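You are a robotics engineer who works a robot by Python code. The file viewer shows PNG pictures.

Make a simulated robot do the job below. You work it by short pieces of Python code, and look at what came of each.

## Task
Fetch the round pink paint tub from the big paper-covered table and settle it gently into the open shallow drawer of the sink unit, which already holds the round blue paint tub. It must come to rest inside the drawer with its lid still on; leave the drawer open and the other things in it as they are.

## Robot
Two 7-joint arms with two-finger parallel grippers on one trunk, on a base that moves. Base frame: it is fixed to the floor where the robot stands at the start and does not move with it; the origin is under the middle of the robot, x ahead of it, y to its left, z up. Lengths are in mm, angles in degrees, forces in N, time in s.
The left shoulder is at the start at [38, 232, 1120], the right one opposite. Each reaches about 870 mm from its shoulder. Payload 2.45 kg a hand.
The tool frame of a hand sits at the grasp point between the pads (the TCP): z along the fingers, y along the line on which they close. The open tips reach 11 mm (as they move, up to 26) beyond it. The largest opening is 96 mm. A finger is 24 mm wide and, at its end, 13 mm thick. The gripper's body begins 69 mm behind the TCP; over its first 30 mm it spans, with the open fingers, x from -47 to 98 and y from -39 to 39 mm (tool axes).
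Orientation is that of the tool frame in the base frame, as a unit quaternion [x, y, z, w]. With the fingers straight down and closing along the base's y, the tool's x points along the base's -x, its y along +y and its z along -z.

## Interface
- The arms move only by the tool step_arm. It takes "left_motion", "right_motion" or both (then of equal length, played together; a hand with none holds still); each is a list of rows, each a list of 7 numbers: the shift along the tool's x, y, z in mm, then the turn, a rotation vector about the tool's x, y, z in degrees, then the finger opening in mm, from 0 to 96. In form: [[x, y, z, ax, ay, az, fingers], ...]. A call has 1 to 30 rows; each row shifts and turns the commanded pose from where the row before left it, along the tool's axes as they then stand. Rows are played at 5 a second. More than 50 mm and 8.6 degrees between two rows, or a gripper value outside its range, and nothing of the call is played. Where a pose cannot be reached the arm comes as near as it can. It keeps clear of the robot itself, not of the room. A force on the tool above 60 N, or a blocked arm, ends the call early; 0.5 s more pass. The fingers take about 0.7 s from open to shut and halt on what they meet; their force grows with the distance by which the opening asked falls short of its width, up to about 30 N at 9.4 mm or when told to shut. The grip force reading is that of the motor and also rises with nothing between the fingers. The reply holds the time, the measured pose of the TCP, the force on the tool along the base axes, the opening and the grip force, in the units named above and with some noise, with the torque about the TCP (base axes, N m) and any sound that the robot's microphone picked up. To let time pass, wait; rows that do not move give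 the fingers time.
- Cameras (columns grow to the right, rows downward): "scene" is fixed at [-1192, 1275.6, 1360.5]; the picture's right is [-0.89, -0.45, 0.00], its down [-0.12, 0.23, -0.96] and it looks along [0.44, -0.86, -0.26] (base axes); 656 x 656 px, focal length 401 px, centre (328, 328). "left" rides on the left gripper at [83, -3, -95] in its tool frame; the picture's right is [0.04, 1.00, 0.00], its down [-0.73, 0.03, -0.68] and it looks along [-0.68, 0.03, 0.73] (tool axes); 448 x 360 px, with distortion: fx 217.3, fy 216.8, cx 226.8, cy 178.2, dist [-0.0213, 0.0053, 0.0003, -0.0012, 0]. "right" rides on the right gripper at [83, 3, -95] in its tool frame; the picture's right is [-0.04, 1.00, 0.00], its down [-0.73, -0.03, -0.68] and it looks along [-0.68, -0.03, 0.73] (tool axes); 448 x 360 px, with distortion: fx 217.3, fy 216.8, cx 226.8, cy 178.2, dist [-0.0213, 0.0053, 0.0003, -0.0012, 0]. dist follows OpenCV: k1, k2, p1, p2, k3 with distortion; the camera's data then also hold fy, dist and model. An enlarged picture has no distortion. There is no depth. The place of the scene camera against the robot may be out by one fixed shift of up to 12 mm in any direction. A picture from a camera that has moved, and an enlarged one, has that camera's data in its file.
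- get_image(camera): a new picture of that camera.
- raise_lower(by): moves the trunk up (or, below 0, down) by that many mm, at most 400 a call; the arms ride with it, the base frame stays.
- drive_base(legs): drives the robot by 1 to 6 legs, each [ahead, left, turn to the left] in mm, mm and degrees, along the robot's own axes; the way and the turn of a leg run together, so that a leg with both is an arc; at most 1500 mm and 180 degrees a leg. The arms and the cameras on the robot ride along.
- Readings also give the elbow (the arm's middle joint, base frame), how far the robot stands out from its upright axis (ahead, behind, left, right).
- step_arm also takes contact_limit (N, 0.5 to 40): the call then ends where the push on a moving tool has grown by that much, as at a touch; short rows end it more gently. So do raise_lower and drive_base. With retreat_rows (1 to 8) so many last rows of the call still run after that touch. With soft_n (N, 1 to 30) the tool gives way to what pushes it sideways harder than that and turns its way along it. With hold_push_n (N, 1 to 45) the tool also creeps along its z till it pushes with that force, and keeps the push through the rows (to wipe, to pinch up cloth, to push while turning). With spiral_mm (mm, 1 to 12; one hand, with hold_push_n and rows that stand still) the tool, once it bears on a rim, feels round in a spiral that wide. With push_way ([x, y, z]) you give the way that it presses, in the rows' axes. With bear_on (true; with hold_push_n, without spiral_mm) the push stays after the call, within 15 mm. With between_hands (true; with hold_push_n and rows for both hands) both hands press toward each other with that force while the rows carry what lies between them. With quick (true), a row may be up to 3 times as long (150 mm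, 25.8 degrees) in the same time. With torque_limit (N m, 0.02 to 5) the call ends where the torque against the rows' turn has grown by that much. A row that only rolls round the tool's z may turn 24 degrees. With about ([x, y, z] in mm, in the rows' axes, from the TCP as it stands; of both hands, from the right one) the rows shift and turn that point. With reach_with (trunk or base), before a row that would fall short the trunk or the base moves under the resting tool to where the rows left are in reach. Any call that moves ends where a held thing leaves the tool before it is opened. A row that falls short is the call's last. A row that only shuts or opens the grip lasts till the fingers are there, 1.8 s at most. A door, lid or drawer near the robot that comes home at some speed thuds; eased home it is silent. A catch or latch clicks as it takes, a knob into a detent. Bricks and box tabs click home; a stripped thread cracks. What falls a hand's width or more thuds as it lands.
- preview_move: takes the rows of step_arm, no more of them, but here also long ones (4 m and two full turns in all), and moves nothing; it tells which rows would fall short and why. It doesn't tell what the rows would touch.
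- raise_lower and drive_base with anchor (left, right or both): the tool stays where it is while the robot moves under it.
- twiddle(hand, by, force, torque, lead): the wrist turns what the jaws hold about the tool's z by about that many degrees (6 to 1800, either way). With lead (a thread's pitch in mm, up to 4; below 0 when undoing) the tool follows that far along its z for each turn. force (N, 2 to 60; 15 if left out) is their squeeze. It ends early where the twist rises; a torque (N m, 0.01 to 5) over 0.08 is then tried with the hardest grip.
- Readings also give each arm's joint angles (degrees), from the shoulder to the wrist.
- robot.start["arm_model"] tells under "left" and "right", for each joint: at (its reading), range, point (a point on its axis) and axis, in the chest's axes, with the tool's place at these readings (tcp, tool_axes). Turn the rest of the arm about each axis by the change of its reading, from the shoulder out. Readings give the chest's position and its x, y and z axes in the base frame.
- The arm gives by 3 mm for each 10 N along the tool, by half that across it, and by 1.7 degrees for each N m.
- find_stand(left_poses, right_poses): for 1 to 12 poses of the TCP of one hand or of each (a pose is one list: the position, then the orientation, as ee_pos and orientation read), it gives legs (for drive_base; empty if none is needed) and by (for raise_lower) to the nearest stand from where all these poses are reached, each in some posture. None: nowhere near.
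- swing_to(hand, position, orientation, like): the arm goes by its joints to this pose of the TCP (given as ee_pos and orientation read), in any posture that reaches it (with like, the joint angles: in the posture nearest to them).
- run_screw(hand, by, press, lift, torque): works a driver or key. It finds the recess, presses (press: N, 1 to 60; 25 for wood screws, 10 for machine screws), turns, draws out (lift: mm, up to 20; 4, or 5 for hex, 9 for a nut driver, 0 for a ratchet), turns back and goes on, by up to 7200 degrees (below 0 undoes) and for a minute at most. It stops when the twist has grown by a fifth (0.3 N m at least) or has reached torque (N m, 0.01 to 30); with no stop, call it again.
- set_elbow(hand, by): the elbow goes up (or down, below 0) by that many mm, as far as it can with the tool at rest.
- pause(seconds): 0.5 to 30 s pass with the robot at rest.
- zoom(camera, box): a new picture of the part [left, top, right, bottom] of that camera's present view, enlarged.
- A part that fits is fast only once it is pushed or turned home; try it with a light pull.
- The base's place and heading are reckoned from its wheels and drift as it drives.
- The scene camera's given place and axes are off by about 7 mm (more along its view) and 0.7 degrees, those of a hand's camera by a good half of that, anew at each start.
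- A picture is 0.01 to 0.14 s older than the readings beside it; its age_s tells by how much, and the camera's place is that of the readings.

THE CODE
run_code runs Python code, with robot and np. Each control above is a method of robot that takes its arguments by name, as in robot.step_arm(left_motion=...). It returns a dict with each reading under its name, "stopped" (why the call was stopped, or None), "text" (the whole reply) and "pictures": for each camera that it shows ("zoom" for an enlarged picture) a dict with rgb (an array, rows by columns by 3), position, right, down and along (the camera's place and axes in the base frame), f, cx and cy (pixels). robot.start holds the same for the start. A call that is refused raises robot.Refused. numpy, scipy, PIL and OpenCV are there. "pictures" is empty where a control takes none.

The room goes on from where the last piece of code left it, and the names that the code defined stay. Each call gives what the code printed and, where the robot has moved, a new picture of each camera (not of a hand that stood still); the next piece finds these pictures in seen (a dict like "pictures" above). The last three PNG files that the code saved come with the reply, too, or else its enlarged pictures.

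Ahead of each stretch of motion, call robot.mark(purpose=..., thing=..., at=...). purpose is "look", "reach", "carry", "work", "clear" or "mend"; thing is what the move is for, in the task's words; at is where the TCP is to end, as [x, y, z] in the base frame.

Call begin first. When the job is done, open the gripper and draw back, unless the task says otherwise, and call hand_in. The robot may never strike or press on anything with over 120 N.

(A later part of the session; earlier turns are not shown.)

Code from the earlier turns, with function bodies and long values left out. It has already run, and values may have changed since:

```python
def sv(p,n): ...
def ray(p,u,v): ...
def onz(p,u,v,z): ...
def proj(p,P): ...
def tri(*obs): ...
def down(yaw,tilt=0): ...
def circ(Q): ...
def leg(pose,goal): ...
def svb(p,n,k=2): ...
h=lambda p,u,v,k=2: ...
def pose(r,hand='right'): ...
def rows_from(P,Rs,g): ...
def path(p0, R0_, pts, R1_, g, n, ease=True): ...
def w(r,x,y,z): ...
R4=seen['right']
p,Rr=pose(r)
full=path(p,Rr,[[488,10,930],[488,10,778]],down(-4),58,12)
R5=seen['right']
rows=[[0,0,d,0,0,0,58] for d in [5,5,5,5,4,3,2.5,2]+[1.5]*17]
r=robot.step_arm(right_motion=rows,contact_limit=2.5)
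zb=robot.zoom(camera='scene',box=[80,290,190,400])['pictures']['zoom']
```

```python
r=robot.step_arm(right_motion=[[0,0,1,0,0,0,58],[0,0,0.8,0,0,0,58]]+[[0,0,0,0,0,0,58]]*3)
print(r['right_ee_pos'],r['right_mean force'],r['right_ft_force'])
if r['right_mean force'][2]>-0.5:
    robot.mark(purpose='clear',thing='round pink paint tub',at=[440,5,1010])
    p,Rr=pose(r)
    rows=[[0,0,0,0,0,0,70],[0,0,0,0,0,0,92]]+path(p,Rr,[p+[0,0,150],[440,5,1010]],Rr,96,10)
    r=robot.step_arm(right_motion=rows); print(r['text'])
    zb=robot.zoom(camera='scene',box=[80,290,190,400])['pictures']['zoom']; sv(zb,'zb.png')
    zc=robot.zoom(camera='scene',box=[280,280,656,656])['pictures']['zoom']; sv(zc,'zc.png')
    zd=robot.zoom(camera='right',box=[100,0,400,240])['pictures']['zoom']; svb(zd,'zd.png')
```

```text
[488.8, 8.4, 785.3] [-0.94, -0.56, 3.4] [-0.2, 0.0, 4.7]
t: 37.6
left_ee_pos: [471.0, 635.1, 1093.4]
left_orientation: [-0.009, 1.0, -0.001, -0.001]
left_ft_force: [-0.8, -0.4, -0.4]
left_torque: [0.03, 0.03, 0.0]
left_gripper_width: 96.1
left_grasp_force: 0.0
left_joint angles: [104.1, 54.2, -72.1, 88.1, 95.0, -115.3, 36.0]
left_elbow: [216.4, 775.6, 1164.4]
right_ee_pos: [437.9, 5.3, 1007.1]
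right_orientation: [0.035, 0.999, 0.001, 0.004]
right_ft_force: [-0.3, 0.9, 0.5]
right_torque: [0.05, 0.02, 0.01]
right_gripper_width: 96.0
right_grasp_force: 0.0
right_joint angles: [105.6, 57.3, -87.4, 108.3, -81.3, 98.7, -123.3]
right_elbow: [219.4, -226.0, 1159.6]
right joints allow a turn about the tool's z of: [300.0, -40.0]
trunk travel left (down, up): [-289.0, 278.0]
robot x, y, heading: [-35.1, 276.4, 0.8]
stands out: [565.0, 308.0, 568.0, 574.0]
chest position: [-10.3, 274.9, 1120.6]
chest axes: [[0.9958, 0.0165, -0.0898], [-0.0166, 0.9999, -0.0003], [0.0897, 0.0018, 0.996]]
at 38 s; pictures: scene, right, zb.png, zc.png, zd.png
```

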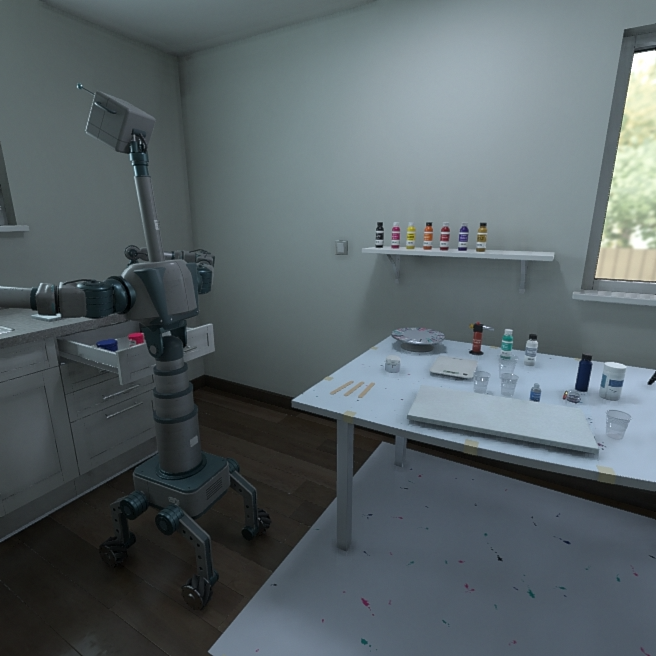

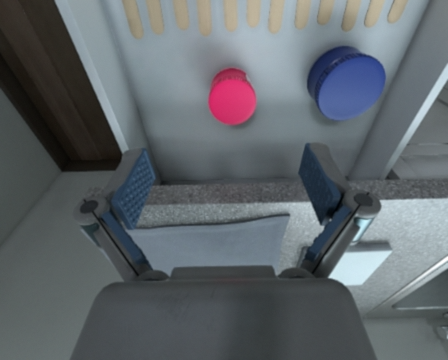

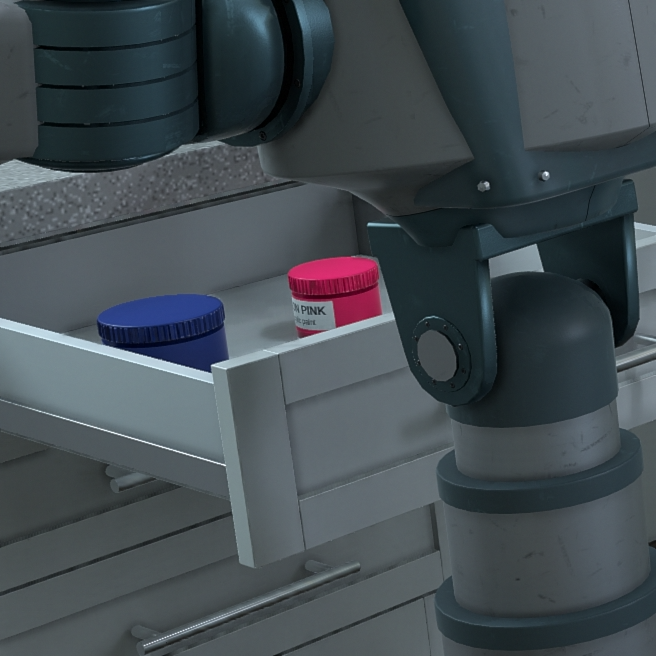

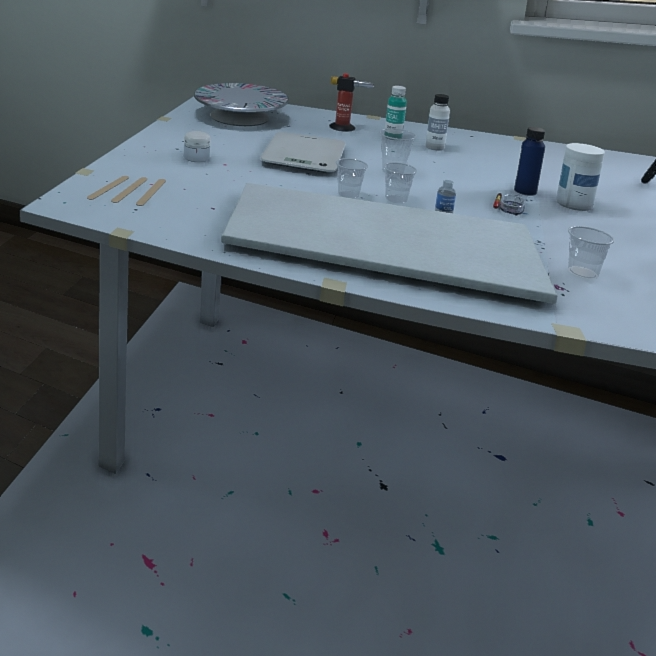

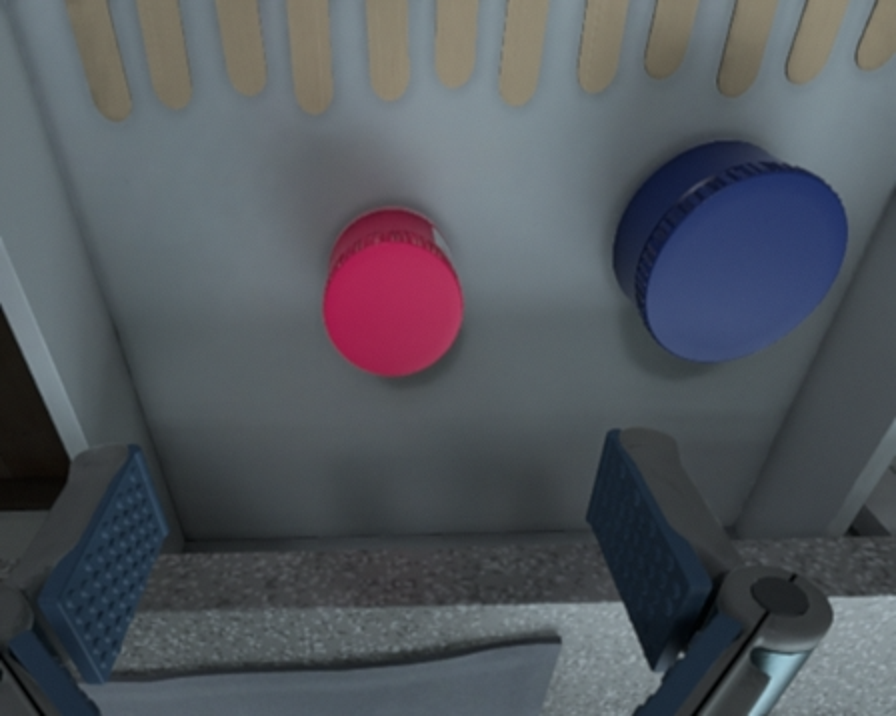

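Request:
hand_in()

```text
Handed in.
```

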